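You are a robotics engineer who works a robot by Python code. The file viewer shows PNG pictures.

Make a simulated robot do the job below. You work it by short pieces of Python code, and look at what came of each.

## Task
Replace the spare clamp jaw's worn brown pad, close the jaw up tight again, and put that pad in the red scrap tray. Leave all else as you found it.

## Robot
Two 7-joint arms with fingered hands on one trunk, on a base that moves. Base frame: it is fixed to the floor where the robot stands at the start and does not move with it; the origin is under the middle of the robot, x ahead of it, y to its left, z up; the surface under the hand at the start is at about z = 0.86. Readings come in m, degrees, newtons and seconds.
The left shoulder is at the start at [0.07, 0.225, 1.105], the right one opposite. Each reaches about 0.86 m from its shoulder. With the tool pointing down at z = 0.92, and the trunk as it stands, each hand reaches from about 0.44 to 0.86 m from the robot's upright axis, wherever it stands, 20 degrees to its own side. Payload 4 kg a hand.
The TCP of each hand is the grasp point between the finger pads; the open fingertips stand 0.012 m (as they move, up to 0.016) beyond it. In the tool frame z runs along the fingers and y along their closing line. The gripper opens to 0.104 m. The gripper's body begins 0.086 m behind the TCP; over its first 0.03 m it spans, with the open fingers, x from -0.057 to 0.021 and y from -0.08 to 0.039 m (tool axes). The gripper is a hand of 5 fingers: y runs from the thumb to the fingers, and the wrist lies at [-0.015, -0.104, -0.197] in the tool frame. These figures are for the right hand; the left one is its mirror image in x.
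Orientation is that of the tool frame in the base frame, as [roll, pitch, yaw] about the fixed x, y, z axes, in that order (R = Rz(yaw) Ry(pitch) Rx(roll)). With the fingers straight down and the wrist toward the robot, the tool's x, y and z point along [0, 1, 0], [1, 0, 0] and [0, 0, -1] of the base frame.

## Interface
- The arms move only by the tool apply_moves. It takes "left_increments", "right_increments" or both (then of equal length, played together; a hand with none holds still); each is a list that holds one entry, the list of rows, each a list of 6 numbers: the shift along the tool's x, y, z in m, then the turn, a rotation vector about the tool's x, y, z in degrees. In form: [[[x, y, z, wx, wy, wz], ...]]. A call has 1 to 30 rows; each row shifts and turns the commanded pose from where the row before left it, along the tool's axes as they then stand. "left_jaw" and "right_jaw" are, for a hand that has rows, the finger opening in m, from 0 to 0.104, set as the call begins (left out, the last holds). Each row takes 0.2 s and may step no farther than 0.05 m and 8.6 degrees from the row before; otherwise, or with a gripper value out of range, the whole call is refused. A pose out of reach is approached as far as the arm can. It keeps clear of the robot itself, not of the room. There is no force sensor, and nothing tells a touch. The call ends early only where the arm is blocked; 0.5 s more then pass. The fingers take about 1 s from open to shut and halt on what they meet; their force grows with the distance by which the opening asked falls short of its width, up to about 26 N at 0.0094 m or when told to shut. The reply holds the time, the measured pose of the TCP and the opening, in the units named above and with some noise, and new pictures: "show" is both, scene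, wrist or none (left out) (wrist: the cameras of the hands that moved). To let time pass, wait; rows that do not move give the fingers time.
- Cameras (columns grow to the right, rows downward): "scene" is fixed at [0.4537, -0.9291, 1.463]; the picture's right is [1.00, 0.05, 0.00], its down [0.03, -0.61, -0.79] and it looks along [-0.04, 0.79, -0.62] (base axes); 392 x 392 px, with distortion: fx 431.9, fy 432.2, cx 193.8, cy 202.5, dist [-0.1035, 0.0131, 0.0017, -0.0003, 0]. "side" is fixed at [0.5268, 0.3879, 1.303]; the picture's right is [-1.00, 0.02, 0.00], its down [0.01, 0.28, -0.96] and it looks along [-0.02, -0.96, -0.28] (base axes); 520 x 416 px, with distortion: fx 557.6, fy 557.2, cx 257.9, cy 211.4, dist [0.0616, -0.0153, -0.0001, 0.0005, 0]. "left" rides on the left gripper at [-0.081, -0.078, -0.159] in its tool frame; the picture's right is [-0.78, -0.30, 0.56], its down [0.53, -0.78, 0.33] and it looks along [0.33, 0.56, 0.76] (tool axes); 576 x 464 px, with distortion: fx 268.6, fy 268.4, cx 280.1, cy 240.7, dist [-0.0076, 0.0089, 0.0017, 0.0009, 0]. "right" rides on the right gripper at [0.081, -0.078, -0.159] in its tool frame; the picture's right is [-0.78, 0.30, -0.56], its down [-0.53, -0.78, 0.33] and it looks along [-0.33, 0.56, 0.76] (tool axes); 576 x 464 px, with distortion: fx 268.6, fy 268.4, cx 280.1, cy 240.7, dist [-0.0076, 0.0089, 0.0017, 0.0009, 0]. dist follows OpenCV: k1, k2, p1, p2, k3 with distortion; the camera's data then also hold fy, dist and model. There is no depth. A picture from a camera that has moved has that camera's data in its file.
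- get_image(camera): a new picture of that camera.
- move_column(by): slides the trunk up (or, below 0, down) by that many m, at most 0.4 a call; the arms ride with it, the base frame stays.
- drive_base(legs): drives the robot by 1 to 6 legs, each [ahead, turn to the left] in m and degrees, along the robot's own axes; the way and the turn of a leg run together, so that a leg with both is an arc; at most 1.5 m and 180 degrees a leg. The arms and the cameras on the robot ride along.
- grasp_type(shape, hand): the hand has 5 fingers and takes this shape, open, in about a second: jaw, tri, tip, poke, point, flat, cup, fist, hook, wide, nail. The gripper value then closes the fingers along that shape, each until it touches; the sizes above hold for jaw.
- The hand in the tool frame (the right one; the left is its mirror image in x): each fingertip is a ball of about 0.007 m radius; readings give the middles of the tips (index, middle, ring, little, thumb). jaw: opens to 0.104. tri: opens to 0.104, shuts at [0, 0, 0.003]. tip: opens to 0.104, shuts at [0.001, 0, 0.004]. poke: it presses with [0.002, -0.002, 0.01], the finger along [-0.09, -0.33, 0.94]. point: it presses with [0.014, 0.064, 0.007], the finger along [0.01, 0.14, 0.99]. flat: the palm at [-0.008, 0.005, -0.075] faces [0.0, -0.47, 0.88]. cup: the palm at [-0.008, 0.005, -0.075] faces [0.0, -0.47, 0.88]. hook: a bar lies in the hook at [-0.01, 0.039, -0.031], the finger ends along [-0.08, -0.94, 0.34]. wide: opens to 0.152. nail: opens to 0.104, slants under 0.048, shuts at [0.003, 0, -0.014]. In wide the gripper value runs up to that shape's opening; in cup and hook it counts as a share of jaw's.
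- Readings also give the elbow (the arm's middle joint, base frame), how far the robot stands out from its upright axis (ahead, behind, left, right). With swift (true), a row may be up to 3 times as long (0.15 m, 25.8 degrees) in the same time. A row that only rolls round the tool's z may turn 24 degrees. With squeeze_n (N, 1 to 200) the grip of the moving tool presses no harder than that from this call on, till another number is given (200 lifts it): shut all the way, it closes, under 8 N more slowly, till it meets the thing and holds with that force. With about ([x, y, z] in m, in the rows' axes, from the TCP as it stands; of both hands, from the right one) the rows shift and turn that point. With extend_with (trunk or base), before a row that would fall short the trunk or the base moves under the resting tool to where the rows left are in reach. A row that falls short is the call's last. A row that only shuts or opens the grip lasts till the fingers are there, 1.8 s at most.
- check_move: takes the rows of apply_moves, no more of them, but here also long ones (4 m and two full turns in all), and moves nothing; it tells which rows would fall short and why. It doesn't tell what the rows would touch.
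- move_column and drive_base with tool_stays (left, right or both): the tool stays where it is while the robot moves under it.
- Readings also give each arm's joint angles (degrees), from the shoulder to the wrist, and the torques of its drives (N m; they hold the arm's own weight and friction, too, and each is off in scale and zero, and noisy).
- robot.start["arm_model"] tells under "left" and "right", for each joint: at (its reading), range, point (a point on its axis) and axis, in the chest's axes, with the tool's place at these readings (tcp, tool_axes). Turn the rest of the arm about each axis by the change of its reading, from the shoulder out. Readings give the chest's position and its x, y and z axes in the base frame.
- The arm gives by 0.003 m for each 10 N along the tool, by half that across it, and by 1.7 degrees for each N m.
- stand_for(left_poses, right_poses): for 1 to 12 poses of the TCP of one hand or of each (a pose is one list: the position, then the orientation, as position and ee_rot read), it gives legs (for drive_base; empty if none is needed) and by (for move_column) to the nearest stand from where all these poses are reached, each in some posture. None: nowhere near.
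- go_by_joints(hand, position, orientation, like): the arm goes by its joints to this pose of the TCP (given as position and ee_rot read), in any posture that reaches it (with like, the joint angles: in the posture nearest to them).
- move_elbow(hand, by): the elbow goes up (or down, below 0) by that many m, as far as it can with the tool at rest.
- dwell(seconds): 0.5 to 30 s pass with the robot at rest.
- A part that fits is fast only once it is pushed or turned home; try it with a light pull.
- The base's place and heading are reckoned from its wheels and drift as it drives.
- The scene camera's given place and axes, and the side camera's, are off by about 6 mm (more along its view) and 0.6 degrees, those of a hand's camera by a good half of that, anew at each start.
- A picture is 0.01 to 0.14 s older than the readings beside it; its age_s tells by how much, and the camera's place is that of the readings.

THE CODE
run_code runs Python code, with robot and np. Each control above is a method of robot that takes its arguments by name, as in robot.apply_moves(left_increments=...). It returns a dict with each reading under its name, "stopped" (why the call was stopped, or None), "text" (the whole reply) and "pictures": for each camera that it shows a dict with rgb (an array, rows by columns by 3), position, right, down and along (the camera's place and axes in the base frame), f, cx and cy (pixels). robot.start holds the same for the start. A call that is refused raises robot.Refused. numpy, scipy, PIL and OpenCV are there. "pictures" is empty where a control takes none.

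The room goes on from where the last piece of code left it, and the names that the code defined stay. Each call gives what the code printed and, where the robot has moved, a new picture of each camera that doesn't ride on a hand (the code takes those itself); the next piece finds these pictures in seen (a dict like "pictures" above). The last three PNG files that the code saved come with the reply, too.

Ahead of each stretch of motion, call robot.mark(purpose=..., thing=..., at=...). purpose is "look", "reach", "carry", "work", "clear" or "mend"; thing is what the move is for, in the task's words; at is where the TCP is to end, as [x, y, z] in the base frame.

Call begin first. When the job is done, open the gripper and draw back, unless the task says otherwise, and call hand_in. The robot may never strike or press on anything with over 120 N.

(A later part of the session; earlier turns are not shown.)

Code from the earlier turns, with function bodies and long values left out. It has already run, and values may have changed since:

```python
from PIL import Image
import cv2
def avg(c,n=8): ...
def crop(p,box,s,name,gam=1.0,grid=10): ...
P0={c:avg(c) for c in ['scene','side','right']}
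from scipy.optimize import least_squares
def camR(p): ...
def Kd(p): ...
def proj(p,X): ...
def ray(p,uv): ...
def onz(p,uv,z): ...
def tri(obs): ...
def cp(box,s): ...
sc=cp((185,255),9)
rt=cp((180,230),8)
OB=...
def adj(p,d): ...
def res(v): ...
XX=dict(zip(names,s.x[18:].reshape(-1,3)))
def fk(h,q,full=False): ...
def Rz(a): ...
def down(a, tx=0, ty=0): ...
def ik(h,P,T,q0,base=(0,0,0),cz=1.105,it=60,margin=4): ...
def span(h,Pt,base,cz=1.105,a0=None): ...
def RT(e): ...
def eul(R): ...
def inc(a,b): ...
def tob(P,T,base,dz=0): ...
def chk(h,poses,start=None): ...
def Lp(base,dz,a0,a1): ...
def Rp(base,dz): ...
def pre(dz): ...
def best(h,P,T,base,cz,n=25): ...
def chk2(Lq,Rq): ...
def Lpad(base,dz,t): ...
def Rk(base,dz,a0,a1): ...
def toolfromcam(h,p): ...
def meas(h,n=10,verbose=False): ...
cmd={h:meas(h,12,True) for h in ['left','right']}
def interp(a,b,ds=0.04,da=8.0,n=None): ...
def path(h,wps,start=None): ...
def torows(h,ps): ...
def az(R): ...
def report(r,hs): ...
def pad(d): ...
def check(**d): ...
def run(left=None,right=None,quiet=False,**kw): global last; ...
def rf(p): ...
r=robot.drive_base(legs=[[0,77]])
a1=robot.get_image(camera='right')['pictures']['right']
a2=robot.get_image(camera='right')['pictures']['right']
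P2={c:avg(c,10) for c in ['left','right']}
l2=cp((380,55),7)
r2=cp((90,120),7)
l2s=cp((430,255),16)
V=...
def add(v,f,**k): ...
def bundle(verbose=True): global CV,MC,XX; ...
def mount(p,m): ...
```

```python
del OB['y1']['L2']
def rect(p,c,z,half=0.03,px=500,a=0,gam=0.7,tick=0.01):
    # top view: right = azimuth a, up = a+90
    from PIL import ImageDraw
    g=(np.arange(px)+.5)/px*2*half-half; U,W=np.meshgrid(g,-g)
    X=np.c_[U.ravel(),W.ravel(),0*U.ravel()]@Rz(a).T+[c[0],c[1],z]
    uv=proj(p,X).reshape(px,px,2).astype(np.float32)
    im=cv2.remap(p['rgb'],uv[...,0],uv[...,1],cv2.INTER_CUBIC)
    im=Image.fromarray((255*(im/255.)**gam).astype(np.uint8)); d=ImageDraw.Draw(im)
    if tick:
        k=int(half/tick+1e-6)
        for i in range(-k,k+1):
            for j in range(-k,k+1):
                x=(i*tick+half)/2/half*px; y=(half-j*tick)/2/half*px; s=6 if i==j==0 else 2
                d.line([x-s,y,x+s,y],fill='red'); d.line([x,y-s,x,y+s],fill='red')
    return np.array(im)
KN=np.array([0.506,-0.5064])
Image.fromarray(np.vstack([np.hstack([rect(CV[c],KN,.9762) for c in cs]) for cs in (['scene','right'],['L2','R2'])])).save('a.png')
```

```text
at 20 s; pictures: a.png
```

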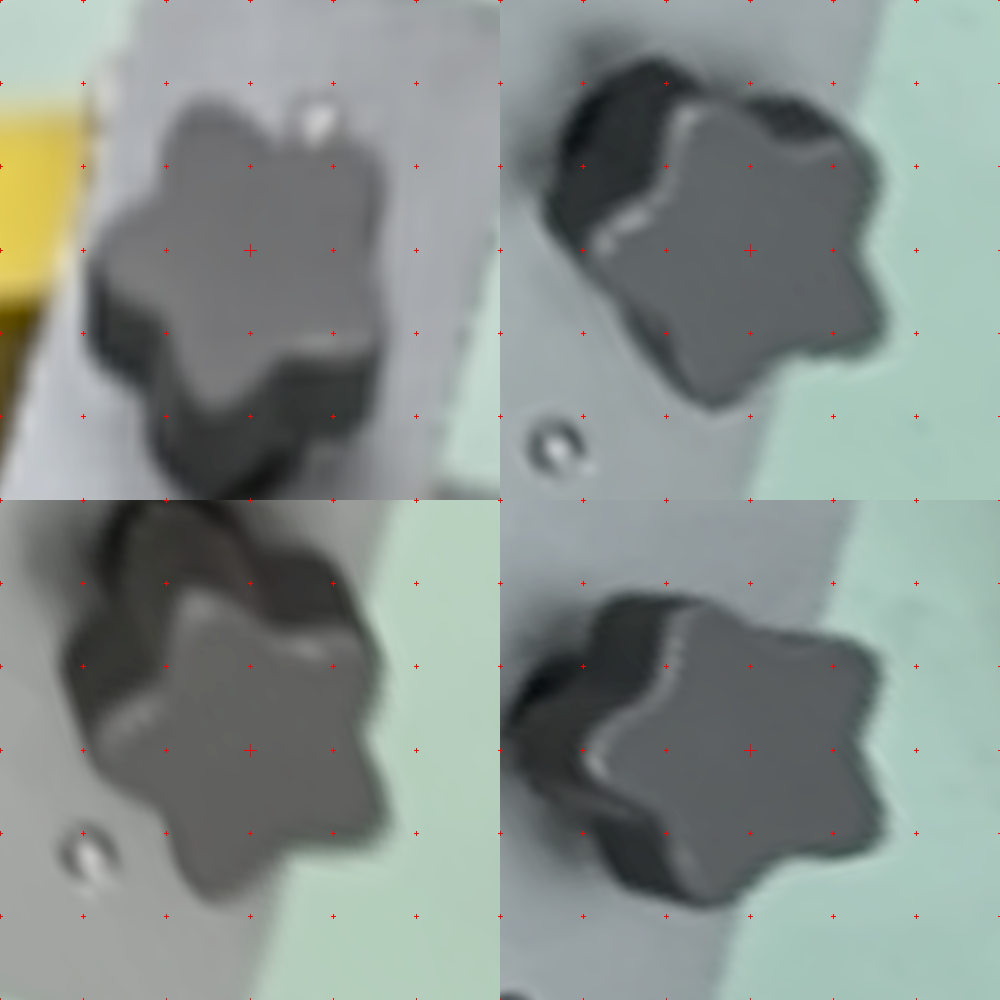

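```python
robot.mark(purpose='reach',thing='the jaw\'s star knob',at=[0.506,-0.5064,0.974])
r=robot.grasp_type(shape='tri',hand='right'); last=r
print(r['right_fingertips'],r['right_gripper_width'],r['right_position'],r['right_ee_rot'],meas('right',1)[0],r['left_position'],meas('left',1)[0])
cmd['right']=((np.array(r['right_position'])+cmd['right'][0]+meas('right',1)[0])/3,cmd['right'][1])
cmd['left']=((np.array(r['left_position'])+cmd['left'][0]+meas('left',1)[0])/3,cmd['left'][1])
def K(z,a): return (np.array([KN[0],KN[1],z]),down(a))
for a0,a1 in [(-105,111),(-33,111),(-33,183),(-105,39),(-69,147)]:
    print(a0,a1); check(right=path('right',[K(1.02,a0),K(.974,a0)]+[K(.974,a) for a in np.linspace(a0,a1,4)[1:]]))
```

```text
[[0.0085, 0.0581, 0.0034], [-0.0093, 0.059, 0.0043], [-0.0252, -0.0081, -0.0512], [-0.0359, -0.0089, -0.0554], [-0.0009, -0.059, 0.0018]] 0.1018 [0.3419, -0.5753, 1.0795] [-179.9, 0.0, 74.7] [ 0.3418 -0.573   1.0791] [0.496, -0.1994, 1.1195] [ 0.4948 -0.1986  1.1202]
-105 111
check: every row is in reach
-33 111
check: every row is in reach
-33 183
check: every row is in reach
-105 39
check: every row is in reach
-69 147
check: every row is in reach
at 21 s; pictures: scene, side
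```

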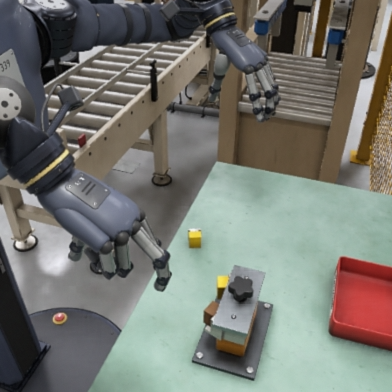

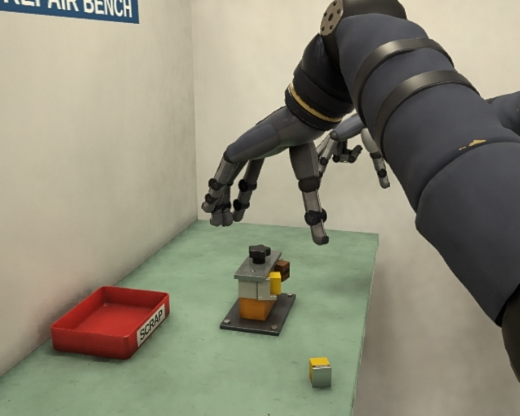

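```python
robot.mark(purpose='reach',thing='the jaw\'s star knob',at=[0.506,-0.5064,1.005])
r=run(right=path('right',[K(1.03,-95),K(1.005,-105,)+(0.015,)]),right_jaw=0.06,show='wrist')
p=r['pictures']['right']; R=RT(r['right_ee_rot']); print('mount',R.T@(p['position']-r['right_position']),(R.T@camR(p)).T)
print(r['right_fingertips'])
P3={c:avg(c,8) for c in ['right','left']}
print(P3['right']['position']-p['position'])
Image.fromarray(np.hstack([P3['left']['rgb'],P3['right']['rgb']])).save('c.png')
crop(P3['right'],(150,190,400,440),4,'a.png',0.8)
```

```text
right t 24.3 pos [ 0.5071 -0.5064  1.0055] az -105.1 err mm [1.1 0.  0.5] deg [-0.2 -0.2  0.1] w 0.0594 
   q [97.2, 8.0, -105.7, 73.8, 84.4, -111.3, 152.0] tau [17.22, 1.22, 5.86, -0.98, -0.34, -0.58, -0.21] elbow [0.304, -0.6146, 1.2663]
mount [ 0.0806 -0.0784 -0.1586] [[-0.7778  0.2974 -0.5537]
 [-0.534  -0.7773  0.3326]
 [-0.3315  0.5543  0.7634]]
[[0.0091, 0.0367, 0.0044], [-0.0091, 0.037, 0.0042], [-0.0257, -0.0071, -0.0546], [-0.0357, -0.0078, -0.0616], [-0.0003, -0.0383, 0.0034]]
[0. 0. 0.]
at 24 s; pictures: scene, side, c.png, a.png
```

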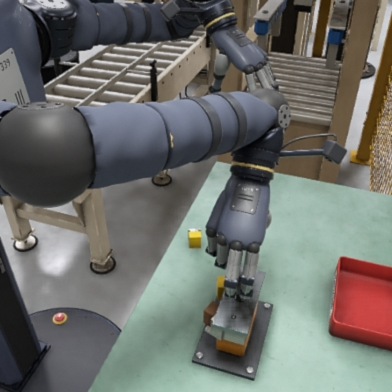

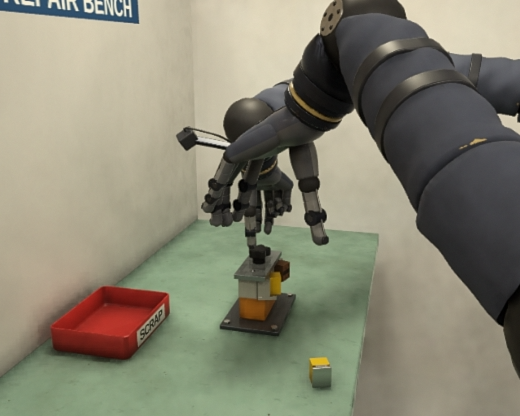

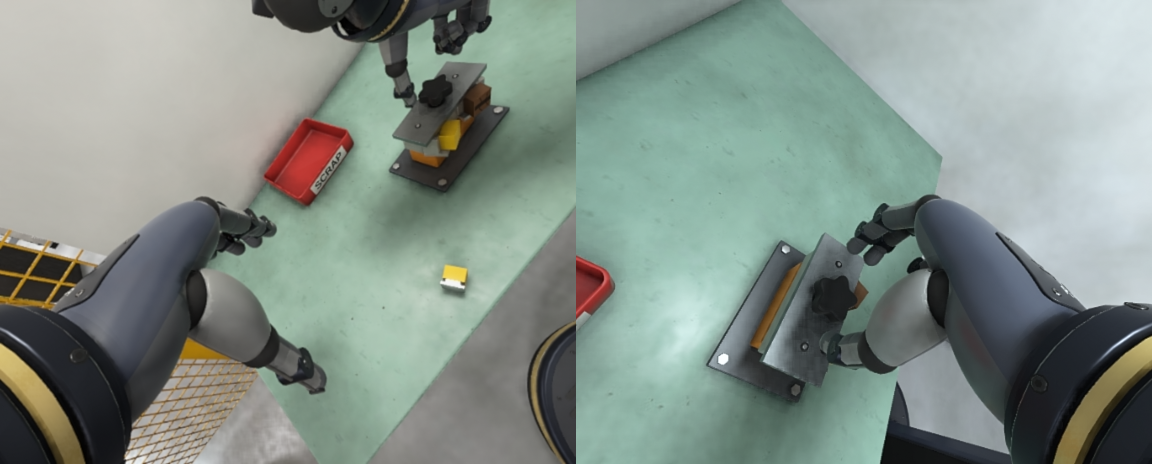

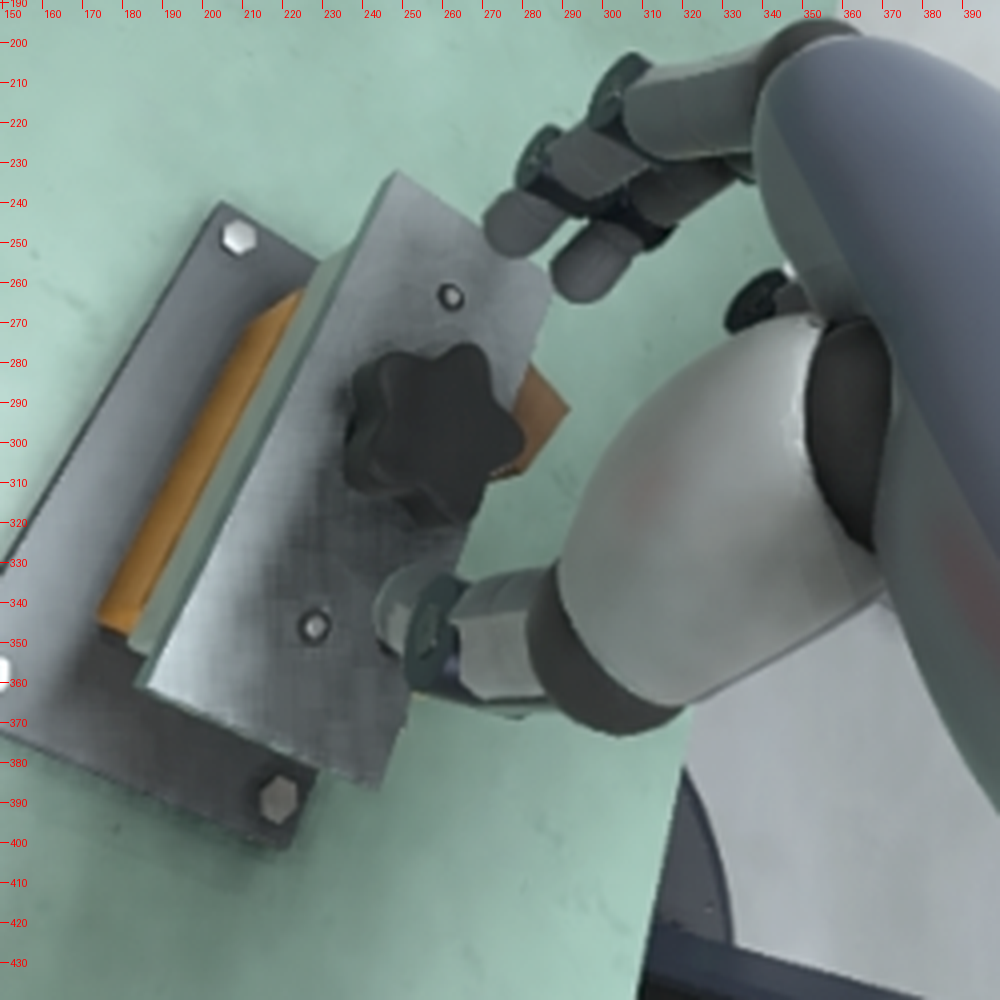

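```python
r3=cp((150,190),4)
V['R3']=(P3['right'],'right')
add('R3',r3,A=(381,791),B=(146,686),C=(396,170),dw1=(315,626),dw2=(452,296),bMP=(279,797),br2=(571,408),br1=(523,468),bPM=(240,236))
add('scene',sc,bPM=(584,1031))
bundle()
from PIL import ImageDraw
def overlay(p,box,s,pts=(),lines=(),circ=(),gam=.8,name='a.png',grid=10):
    im=crop(p,box,s,None,gam,grid); d=ImageDraw.Draw(im)
    f=lambda X:(proj(p,X)-box[:2]+.5)*s
    for X in pts:
        x,y=f(X)[0]; d.line([x-5,y,x+5,y],fill='red'); d.line([x,y-5,x,y+5],fill='red')
    for L in lines: d.line([tuple(v) for v in f(np.array(L))],fill='cyan')
    for X,rad in circ:
        x,y=f(X)[0]; rr=rad*p['f']/((X-p['position'])@p['along'])*s; d.ellipse([x-rr,y-rr,x+rr,y+rr],outline='yellow')
    if name: im.save(name)
    return im
def star(c,z,ph,R=.0195,r=.0135):
    t=np.radians(np.arange(0,361,4)); rr=(R+r)/2+(R-r)/2*np.cos(5*(t-np.radians(ph)))
    return np.c_[c[0]+rr*np.cos(t),c[1]+rr*np.sin(t),z+0*t]
Tp,TR=np.array(r['right_position']),RT(r['right_ee_rot'])
overlay(CV['R3'],(215,215,325,370),6,lines=[star(KN,.9762,39)],circ=[(Tp+TR@np.array(f),.007) for f in np.array(r['right_fingertips'])[[0,1,4]]],gam=.6)
print(CV['R3']['position']-P3['right']['position'])
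```

```text
mount {'left': array([ 0.0015, -0.0007, -0.0015, -0.0007,  0.0061,  0.0008]), 'right': array([-0.0016, -0.0004, -0.0016, -0.0024,  0.0024, -0.0005])} drift [-0.0018 -0.0023 -0.001 ]
A [ 0.496  -0.4405  0.9499] max res 0.8
B [ 0.5461 -0.4546  0.9501] max res 0.5
D [ 0.4635 -0.5592  0.9502] max res 0.2
dw1 [ 0.5157 -0.4684  0.9511] max res 0.1
dw2 [ 0.494  -0.5451  0.9516] max res 0.3
b++ [ 0.5588 -0.4549  0.8683] max res 0.2
b-+ [ 0.4821 -0.4333  0.8682] max res 0.5
b-- [ 0.4468 -0.5577  0.8683] max res 0.5
c++ [ 0.5705 -0.4486  0.8634] max res 0.2
c-+ [ 0.475  -0.4214  0.8625] max res 0.2
c-- [ 0.4351 -0.5644  0.8634] max res 0.7
knob [ 0.5037 -0.5061  0.9767] max res 0.8
y1 [ 0.47   -0.4594  0.9423] max res 0.3
y2 [ 0.4707 -0.483   0.9425] max res 0.3
br1 [ 0.4636 -0.5103  0.942 ] max res 1.0
br2 [ 0.4505 -0.5293  0.942 ] max res 0.9
s-- [ 0.4153 -0.3099  0.8853] max res 0.3
s+- [ 0.4392 -0.3072  0.8858] max res 0.2
s++ [ 0.4373 -0.2893  0.885 ] max res 0.1
s-+ [ 0.4131 -0.2922  0.8852] max res 0.2
C [ 0.5129 -0.5732  0.9503] max res 0.2
br3 [ 0.4763 -0.518   0.9423] max res 0.4
y3 [ 0.4871 -0.4584  0.9424] max res 0.0
y4 [ 0.4833 -0.4823  0.9454] max res 0.1
br4 [ 0.4633 -0.5381  0.9425] max res 0.4
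b+- [ 0.5236 -0.5794  0.8689] max res 0.1
[0.0023 0.0006 0.0004]
at 24 s; pictures: a.png
```

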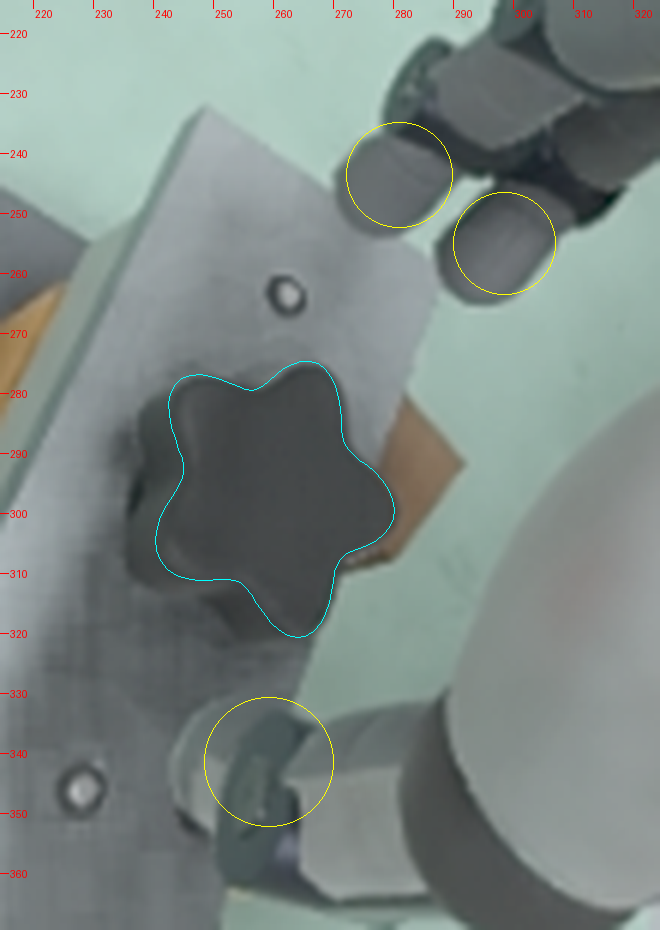

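```python
KN=np.array([0.5055,-0.5066])
robot.mark(purpose='reach',thing='the jaw\'s star knob',at=[0.5055,-0.5066,0.974])
r=run(right=path('right',[K(.974,-105)+(0.012,)]),right_jaw=0.06)
print(meas('right',1)[0],r['right_fingertips'])
r=run(right=[cmd['right']],right_jaw=0.0)
print(meas('right',1)[0],r['right_fingertips'])
def look(c,box,s,name,gam=.8,n=4):
    p=avg(c,n); crop(p,box,s,name,gam); return p
p=look('right',(210,200,370,380),5,'a.png',.6); p=look('left',(370,20,530,180),5,'b.png',.7)
```

```text
right t 25.4 pos [ 0.5058 -0.5072  0.9758] az -105.1 err mm [ 0.3 -0.6  1.8] deg [-0.2 -0.2  0.1] w 0.0594 
   q [97.2, 6.8, -111.1, 73.4, 86.7, -106.3, 153.3] tau [18.03, 0.45, 5.6, -1.2, -0.27, -0.69, -0.14] elbow [0.304, -0.6109, 1.2575]
[ 0.5064 -0.505   0.9753] [[0.0091, 0.0367, 0.0044], [-0.0091, 0.037, 0.0042], [-0.0257, -0.0071, -0.0546], [-0.0357, -0.0078, -0.0616], [-0.0003, -0.0383, 0.0034]]
right t 27.7 pos [ 0.5056 -0.5071  0.9754] az -105.1 err mm [ 0.1 -0.5  1.4] deg [-0.2 -0.2  0.1] w 0.025 
   q [97.1, 6.8, -111.1, 73.5, 86.6, -106.3, 153.3] tau [18.52, 0.0, 5.97, -1.46, -0.29, -0.84, -0.14] elbow [0.304, -0.6109, 1.2575]
[ 0.5062 -0.5051  0.9748] [[0.0088, 0.0176, 0.0041], [-0.0099, 0.0217, 0.0031], [-0.0252, -0.0071, -0.0604], [-0.0367, -0.0078, -0.0654], [0.0001, -0.0172, 0.0014]]
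at 28 s; pictures: scene, side, a.png, b.png
```

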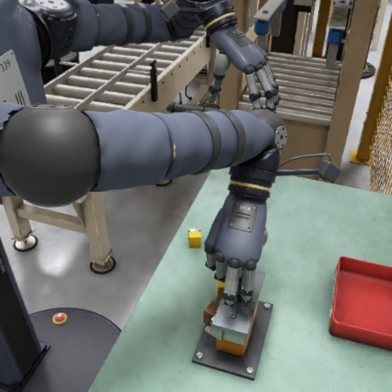

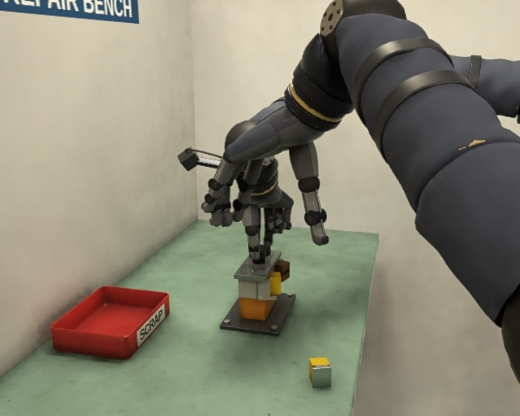

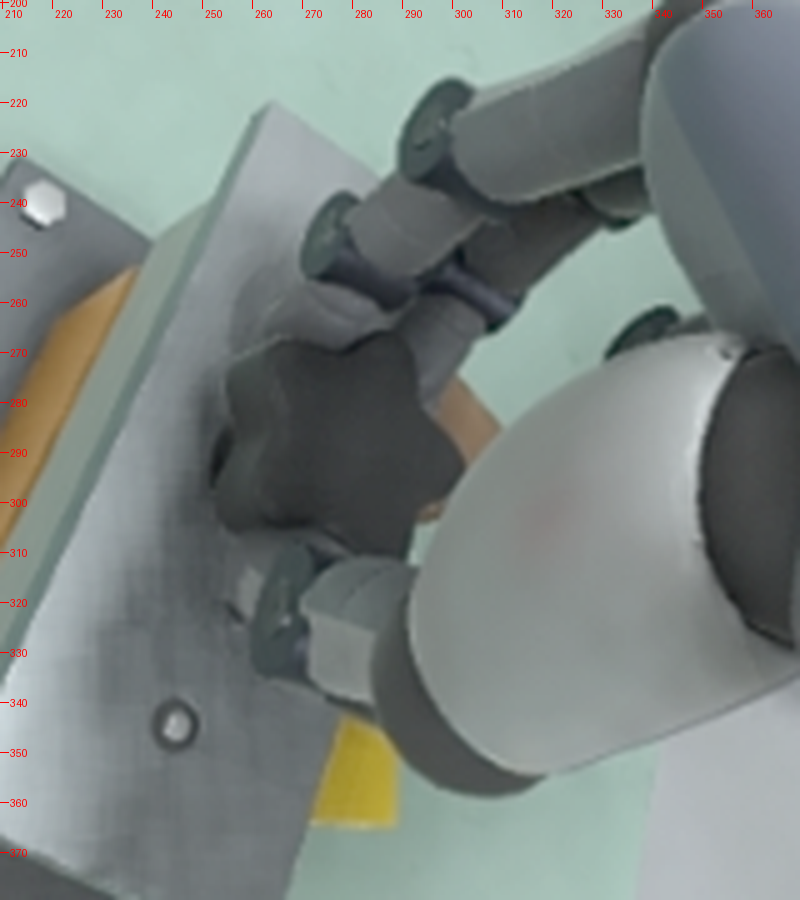

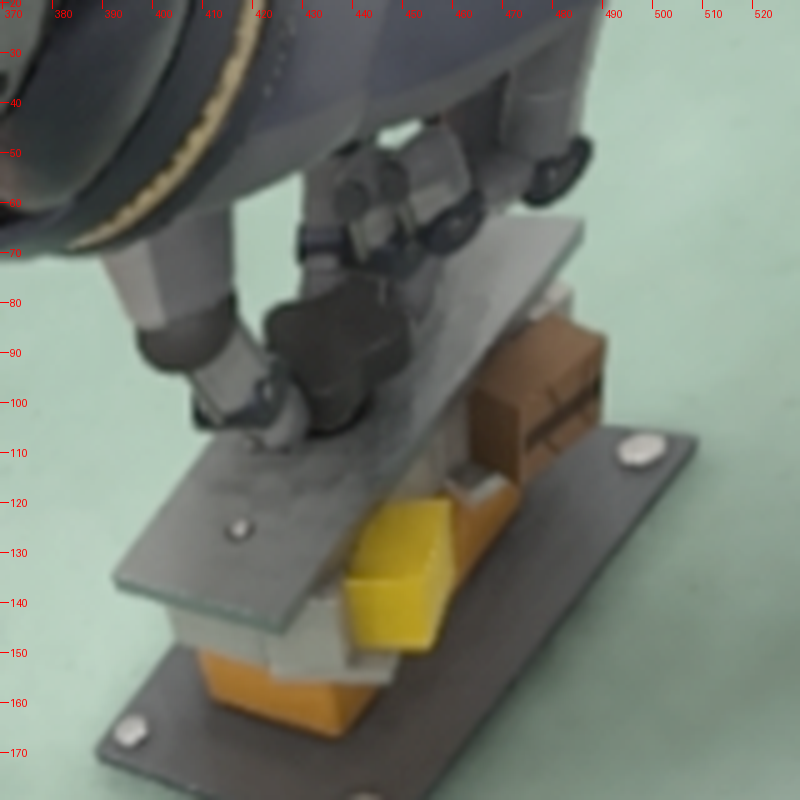

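```python
def turn(a0,a1,z0,z1,step=12):
    n=int(np.ceil(abs(a1-a0)/step)); return [K(z0+(z1-z0)*t,a0+(a1-a0)*t) for t in np.arange(1,n+1)/n]
robot.mark(purpose='work',thing='unscrew the jaw\'s star knob',at=[0.5055,-0.5066,0.974])
r=run(right=turn(-105,-33,.974,.974,8))
print(meas('right',1)[0],r['right_fingertips'])
p=look('right',(210,200,370,380),5,'a.png',.6); p=look('left',(370,20,530,180),5,'b.png',.7)
```

```text
right t 29.9 pos [ 0.5033 -0.5072  0.9753] az -32.8 err mm [-2.2 -0.6  1.3] deg [-0.  -0.1 -0.2] w 0.0219 
   q [104.2, 24.7, -117.3, 105.2, 58.9, -73.5, 107.0] tau [18.03, 0.26, 6.93, -2.3, -1.5, -0.3, -0.12] elbow [0.2514, -0.697, 1.2915]
[ 0.5042 -0.5054  0.9757] [[0.0092, 0.0161, 0.0037], [-0.0093, 0.0211, 0.0035], [-0.025, -0.0034, -0.0658], [-0.0372, -0.0056, -0.0698], [0.0001, -0.0172, 0.0014]]
at 30 s; pictures: scene, side, a.png, b.png
```

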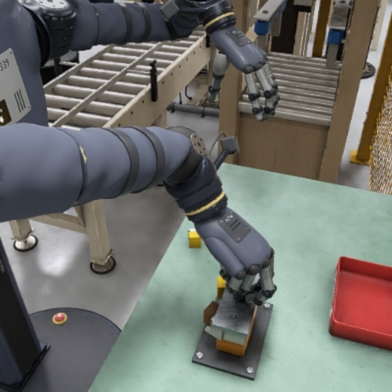

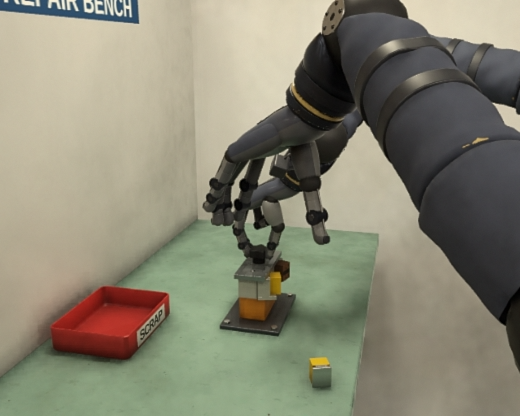

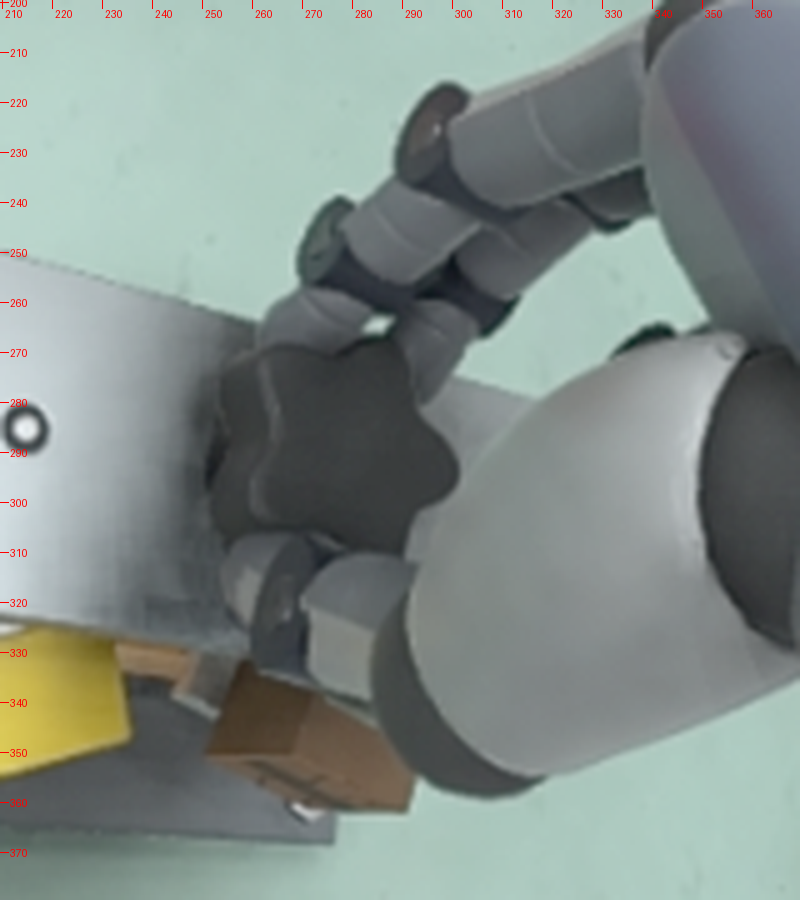

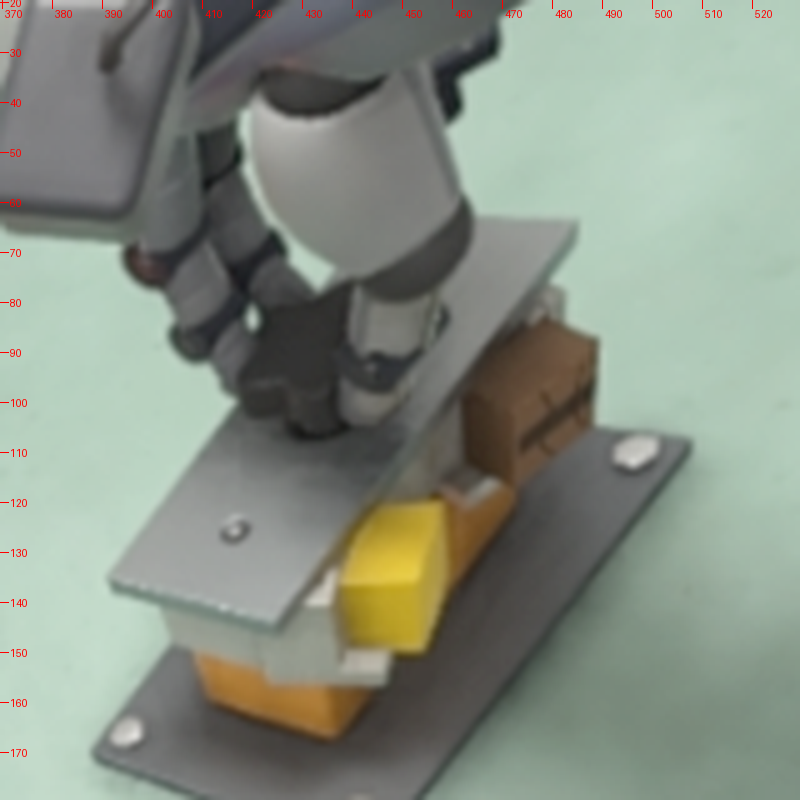

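```python
Pk0=avg('right',4); Sk0=avg('side',6)
KN=np.array([0.5045,-0.5067])
r=run(right=turn(-33,111,.974,.9765,12))
print(meas('right',1)[0],r['right_fingertips'],r['chest position'],r['robot x, y, heading'])
Pk1=look('right',(170,180,390,400),4,'a.png',.6); p=look('left',(370,20,530,180),5,'b.png',.7); Sk1=look('side',(220,215,300,300),10,'c.png',.6,6)
```

```text
right t 32.7 pos [ 0.5047 -0.5092  0.9754] az 111.2 err mm [ 0.2 -2.5 -1.1] deg [ 0.1  0.1 -0.2] w 0.0217 
   q [88.8, 23.6, -97.3, 60.8, 129.9, -83.8, -93.8] tau [20.04, -1.51, 7.8, -0.6, 1.1, 0.74, -0.41] elbow [0.2623, -0.6956, 1.2117]
[ 0.5037 -0.5088  0.9759] [[0.0088, 0.0166, 0.0045], [-0.0093, 0.0206, 0.0028], [-0.025, -0.0034, -0.0658], [-0.0372, -0.0056, -0.0698], [0.0021, -0.0184, 0.0023]] [-0.0142, -0.2693, 1.2201] [-0.0163, -0.2671, -15.3]
at 33 s; pictures: scene, side, a.png, b.png, c.png
```

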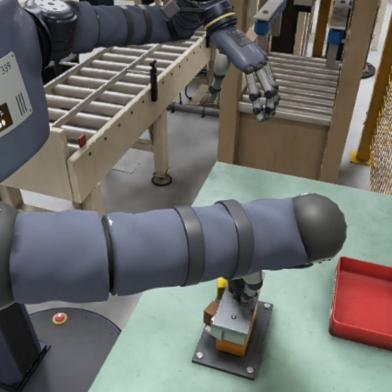

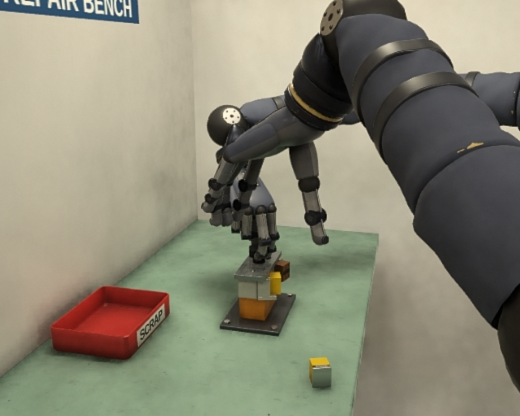

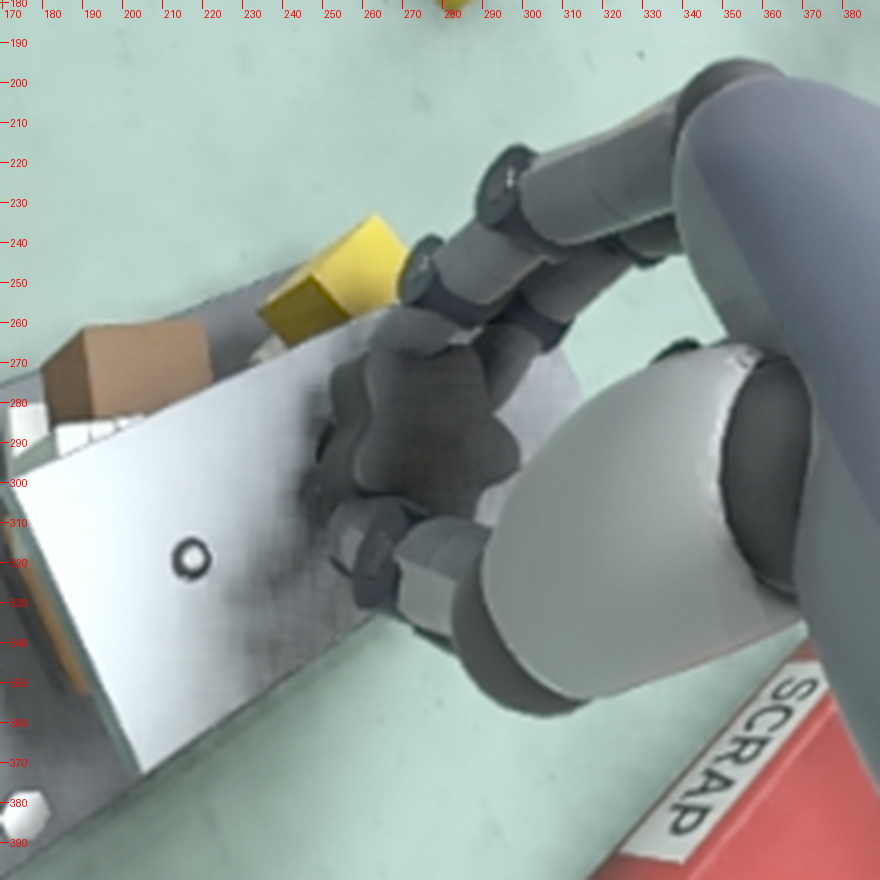

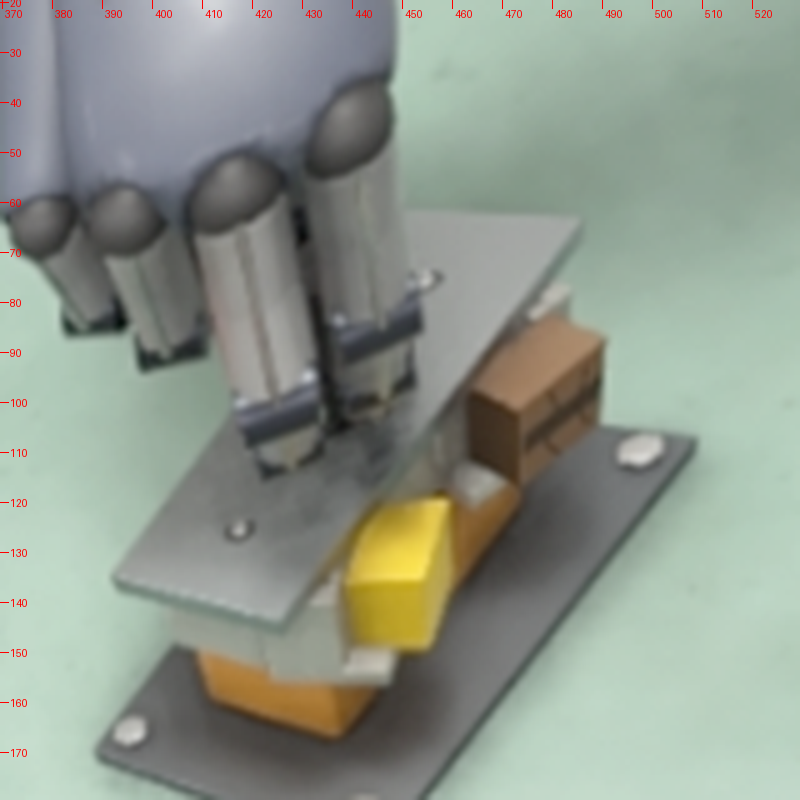

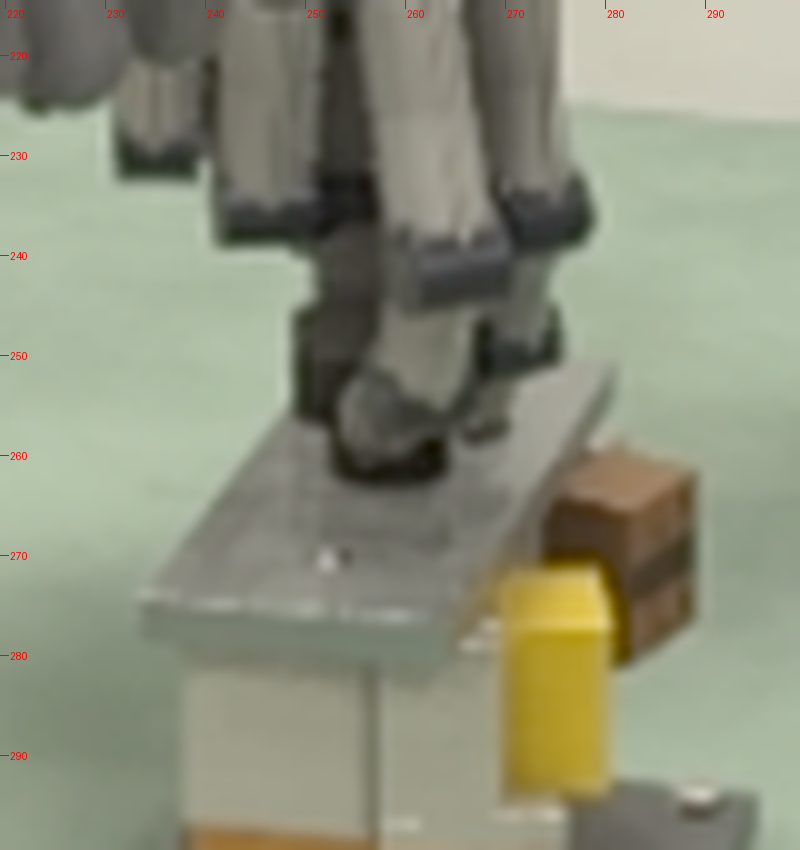

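```python
KN=np.array([0.5038,-0.5072]); dK=np.array([0,0.001,0])
def K(z,a): return (np.array([KN[0],KN[1],z])-down(a)@dK,down(a))
def roll(a0,a1,z,step=24):
    # pure roll rows about the TCP
    n=int(np.ceil(abs(a1-a0)/(step-0.01))); p=np.array([KN[0],KN[1],z]); return [(p,down(a0+(a1-a0)*t)) for t in np.arange(1,n+1)/n]
def regrip(a0,a1,z):
    run(right=[cmd['right']],right_jaw=0.055,quiet=True)
    run(right=[(np.array([KN[0],KN[1],z]),down(a0))]+roll(a0,a1,z,22)+[K(z,a1)],quiet=True)
    r=run(right=[cmd['right']],right_jaw=0.0); print('   ',meas('right',1)[0],np.array(r['right_fingertips'])[[0,1,4]].tolist())
def stroke(a0,a1,z0,z1,step=15):
    r=run(right=turn(a0,a1,z0,z1,step)); print('   ',meas('right',1)[0],np.array(r['right_fingertips'])[[0,1,4]].tolist())
regrip(111,-105,.9745)
stroke(-105,111,.9745,.978)
Pk2=look('right',(170,180,390,400),4,'a.png',.6); Sk2=look('side',(220,215,300,300),10,'c.png',.6,6)
```

```text
right t 39.4 pos [ 0.5048 -0.5075  0.9735] az -105.2 err mm [ 0.7 -1.3 -1. ] deg [-0.1 -0.2  0.2] w 0.0246 
   q [96.7, 7.3, -109.7, 73.8, 85.8, -107.4, 153.2] tau [18.13, -0.41, 5.9, -0.72, -0.26, -0.55, -0.16] elbow [0.301, -0.6102, 1.2536]
    [ 0.5054 -0.5059  0.9736] [[0.0095, 0.0163, 0.004], [-0.0089, 0.0209, 0.0034], [-0.0001, -0.0182, 0.002]]
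right t 43.0 pos [ 0.505  -0.5099  0.9758] az 110.8 err mm [ 0.8 -1.8 -2.2] deg [ 0.  -0.4  0.2] w 0.0198 
   q [87.7, 24.2, -94.9, 61.2, 128.2, -84.2, -93.1] tau [21.81, -0.36, 8.91, -0.63, 1.16, 0.38, -0.26] elbow [0.2637, -0.6992, 1.2057]
    [ 0.5041 -0.5093  0.9759] [[0.0087, 0.0175, 0.0056], [-0.0104, 0.0201, 0.0028], [0.0025, -0.0178, 0.0028]]
at 43 s; pictures: scene, side, a.png, c.png
```

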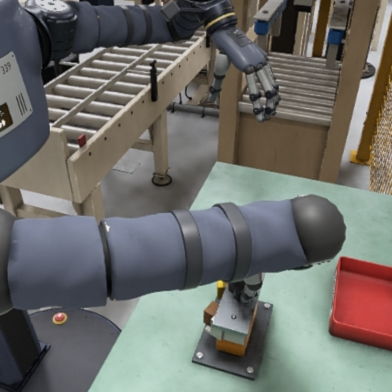

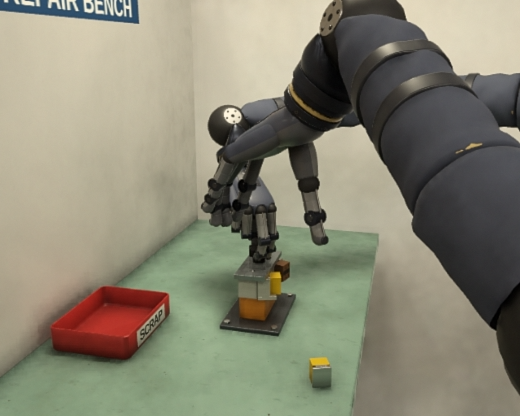

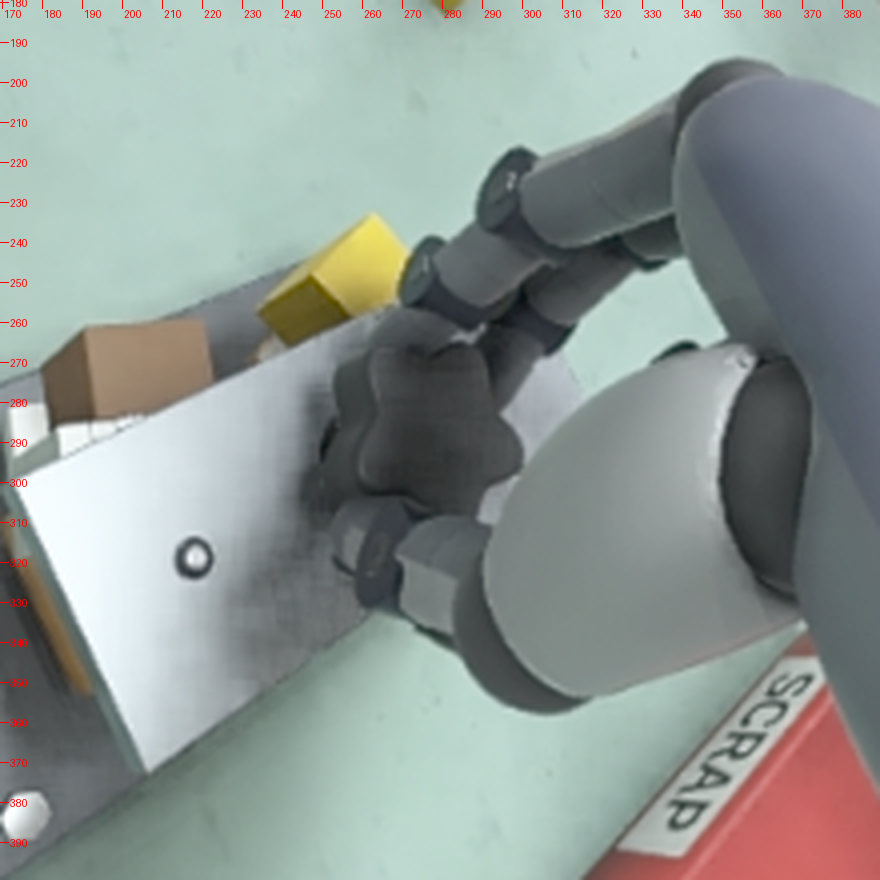

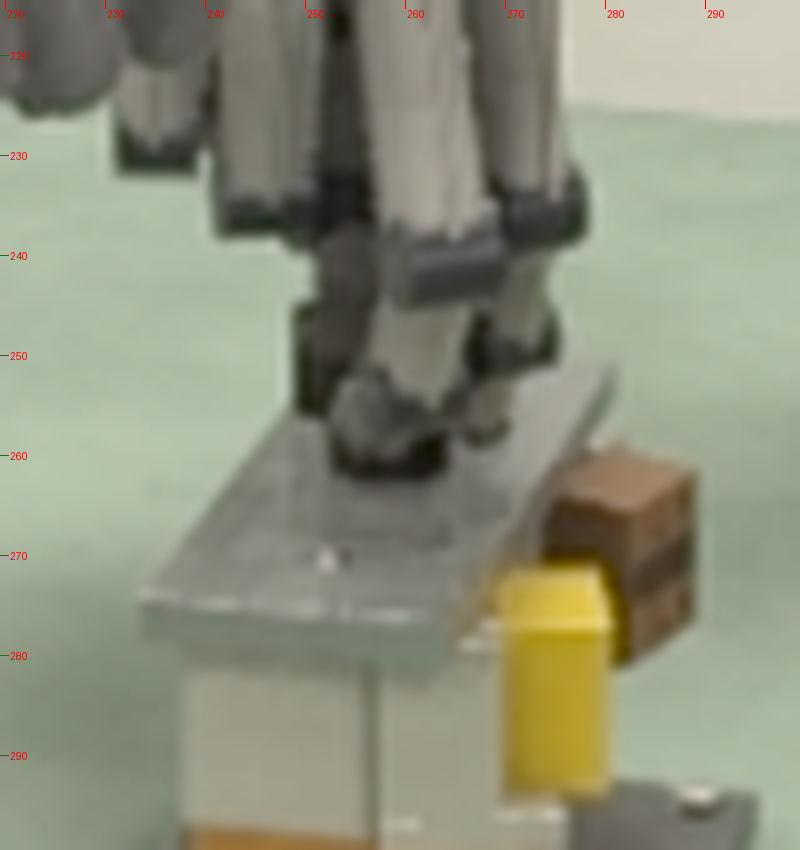

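```python
KN=np.array([0.5038,-0.5076])
regrip(111,-105,.9755)
stroke(-105,111,.9755,.979)
Pk3=look('right',(170,180,390,400),4,'a.png',.6); Sk3=look('side',(220,215,300,300),10,'c.png',.6,6)
```

```text
right t 50.2 pos [ 0.5043 -0.5053  0.9735] az -105.1 err mm [ 0.2  1.3 -2. ] deg [ 0.2 -0.2  0.1] w 0.0236 
   q [95.8, 7.7, -107.9, 74.0, 84.4, -108.5, 153.1] tau [18.32, 0.61, 5.87, -2.05, -0.59, -1.09, -0.12] elbow [0.3042, -0.6131, 1.2454]
    [ 0.5063 -0.5049  0.9735] [[0.0085, 0.0182, 0.0041], [-0.0091, 0.0218, 0.0027], [0.0008, -0.0159, 0.0022]]
right t 53.9 pos [ 0.5053 -0.5111  0.9759] az 110.9 err mm [ 1.1 -2.6 -3.1] deg [ 0.  -0.5  0.1] w 0.0224 
   q [86.4, 24.2, -93.2, 61.1, 126.5, -84.6, -93.0] tau [20.57, -3.17, 9.71, 1.82, 2.09, 0.36, -0.17] elbow [0.2603, -0.6963, 1.2033]
    [ 0.5051 -0.5093  0.976 ] [[0.0099, 0.0188, 0.0031], [-0.0097, 0.0214, 0.0028], [0.0008, -0.017, 0.0014]]
at 54 s; pictures: scene, side, a.png, c.png
```

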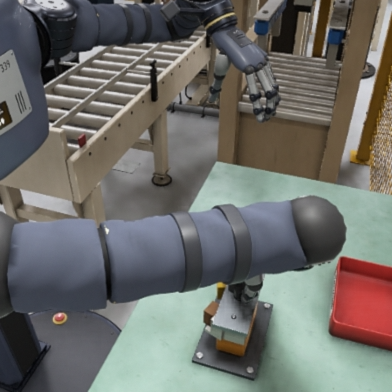

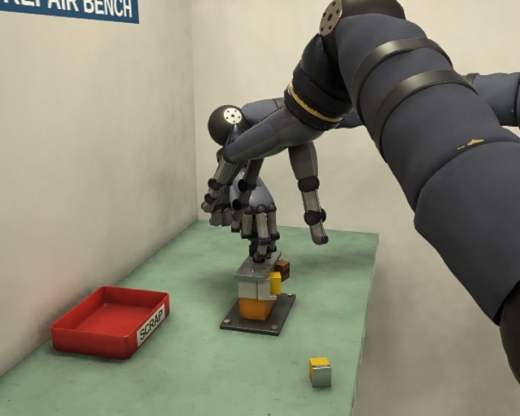

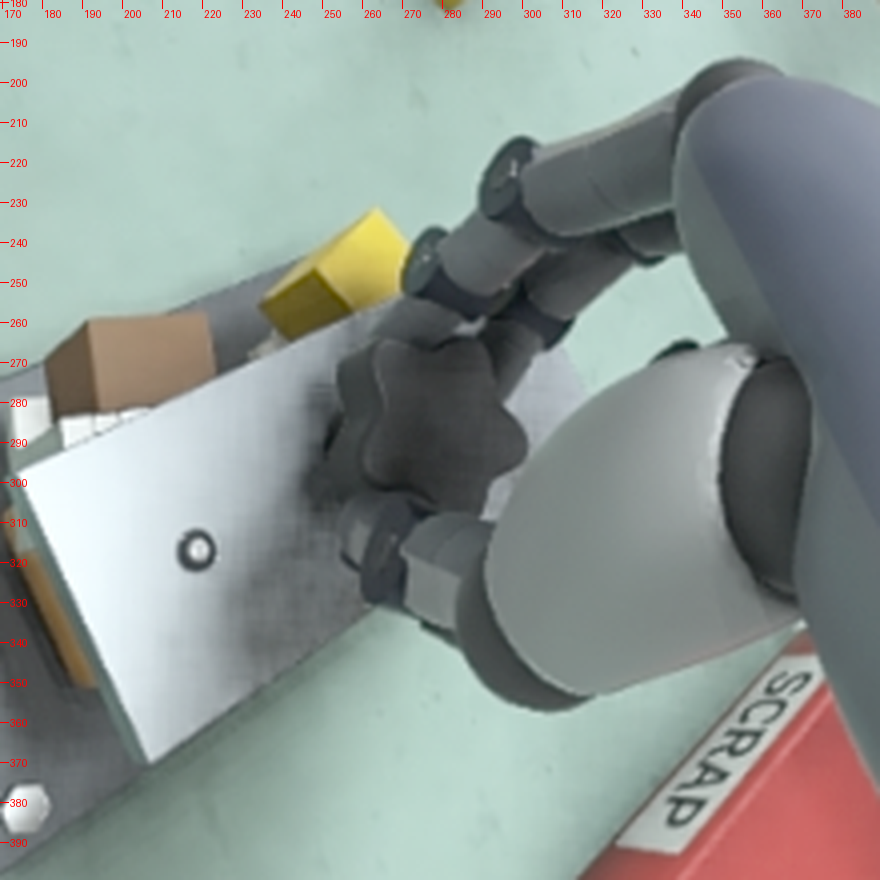

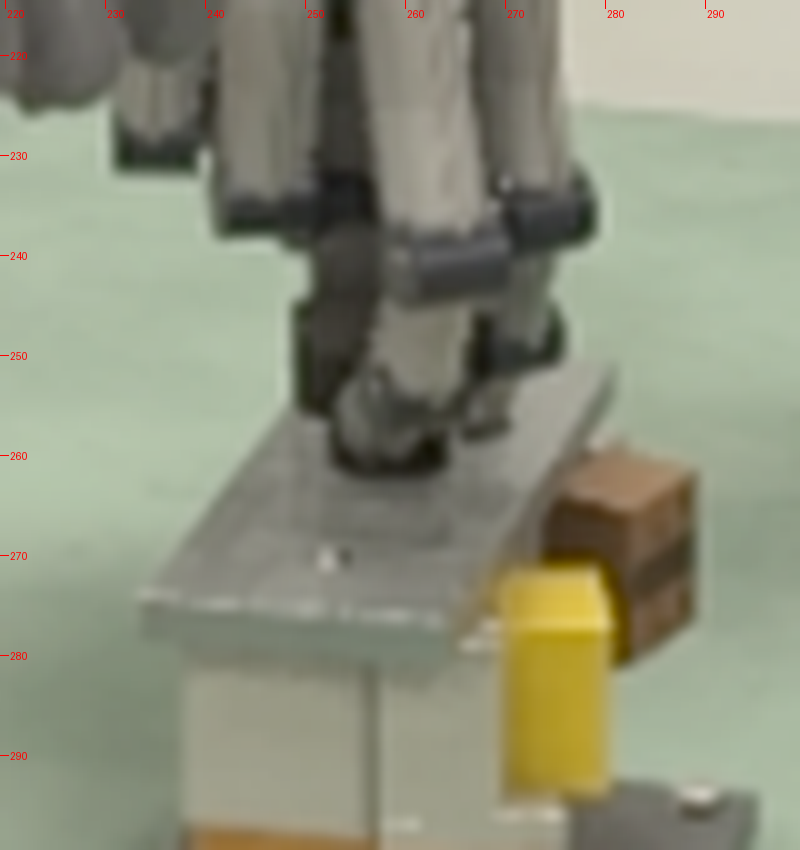

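```python
def edge_row(p,cols,r0,r1):
    g=p['rgb'].astype(float).mean(2)[r0:r1,cols[0]:cols[1]].mean(1); lo=g.min(); i0=g.argmin(); hi=g[-2:].mean()
    t=(lo+hi)/2
    for i in range(i0,len(g)-1):
        if g[i]<t<=g[i+1]: return round(r0+i+(t-g[i])/(g[i+1]-g[i]),2),g.round()
for nme,p in [('0',P0['side']),('72',Sk0),('216',Sk1),('432',Sk2),('648',Sk3)]:
    print(nme,edge_row(p,(257,261),259,267),edge_row(p,(250,252),252,260))
print(last['chest position'])
```

```text
0 (np.float64(263.79), array([10., 11., 12., 12., 16., 51., 75., 82.])) (np.float64(257.33), array([19., 20., 22., 20., 19., 38., 80., 88.]))
72 (np.float64(263.75), array([ 9.,  9., 11., 10., 13., 37., 50., 55.])) (np.float64(257.26), array([21., 21., 21., 20., 18., 32., 60., 62.]))
216 (np.float64(263.58), array([37., 24., 10.,  6., 17., 45., 58., 63.])) (np.float64(257.03), array([14., 14., 13., 12., 15., 43., 76., 76.]))
432 (np.float64(263.32), array([33., 23.,  9.,  9., 30., 47., 59., 63.])) (np.float64(256.34), array([13., 11., 10.,  8., 26., 75., 78., 76.]))
648 (np.float64(262.91), array([33., 22., 10., 15., 38., 47., 60., 64.])) (np.float64(256.18), array([13., 14., 12., 14., 38., 80., 79., 76.]))
[-0.0141, -0.271, 1.2251]
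at 54 s; pictures: none, as the robot has not moved
```

```python
KN=np.array([0.5040,-0.5068])
regrip(111,-105,.977)
stroke(-105,111,.977,.981)
Pk4=look('right',(170,180,390,400),4,'a.png',.6); Sk4=look('side',(220,215,300,300),10,'c.png',.6,6)
print(edge_row(Sk4,(257,261),258,267),edge_row(Sk4,(250,252),250,260))
```

```text
right t 60.7 pos [ 0.5039 -0.5059  0.9763] az -105.0 err mm [-0.4 -0.1 -0.7] deg [-0.   0.1 -0. ] w 0.0271 
   q [96.5, 7.6, -108.5, 74.2, 85.1, -108.3, 153.4] tau [17.95, -0.21, 5.75, -1.13, -0.48, -0.74, -0.17] elbow [0.3054, -0.6109, 1.25]
    [ 0.5043 -0.5043  0.9766] [[0.009, 0.0216, 0.0044], [-0.0087, 0.0208, 0.0028], [0.0004, -0.018, 0.0021]]
right t 64.2 pos [ 0.5059 -0.51    0.978 ] az 110.8 err mm [ 1.5 -2.3 -3. ] deg [0.1 0.1 0.2] w 0.0218 
   q [87.4, 24.0, -93.7, 61.0, 127.3, -85.1, -92.5] tau [20.32, -3.11, 8.77, 1.11, 2.12, -0.1, -0.15] elbow [0.2614, -0.6976, 1.2068]
    [ 0.505  -0.51    0.9772] [[0.0085, 0.0195, 0.0032], [-0.0102, 0.0175, 0.0031], [0.0009, -0.0156, 0.0021]]
(np.float64(262.64), array([27., 12.,  7.,  8., 22., 45., 49., 64., 67.])) (np.float64(255.34), array([11., 10., 11., 13., 13., 28., 78., 83., 80., 78.]))
at 64 s; pictures: scene, side, a.png, c.png
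```

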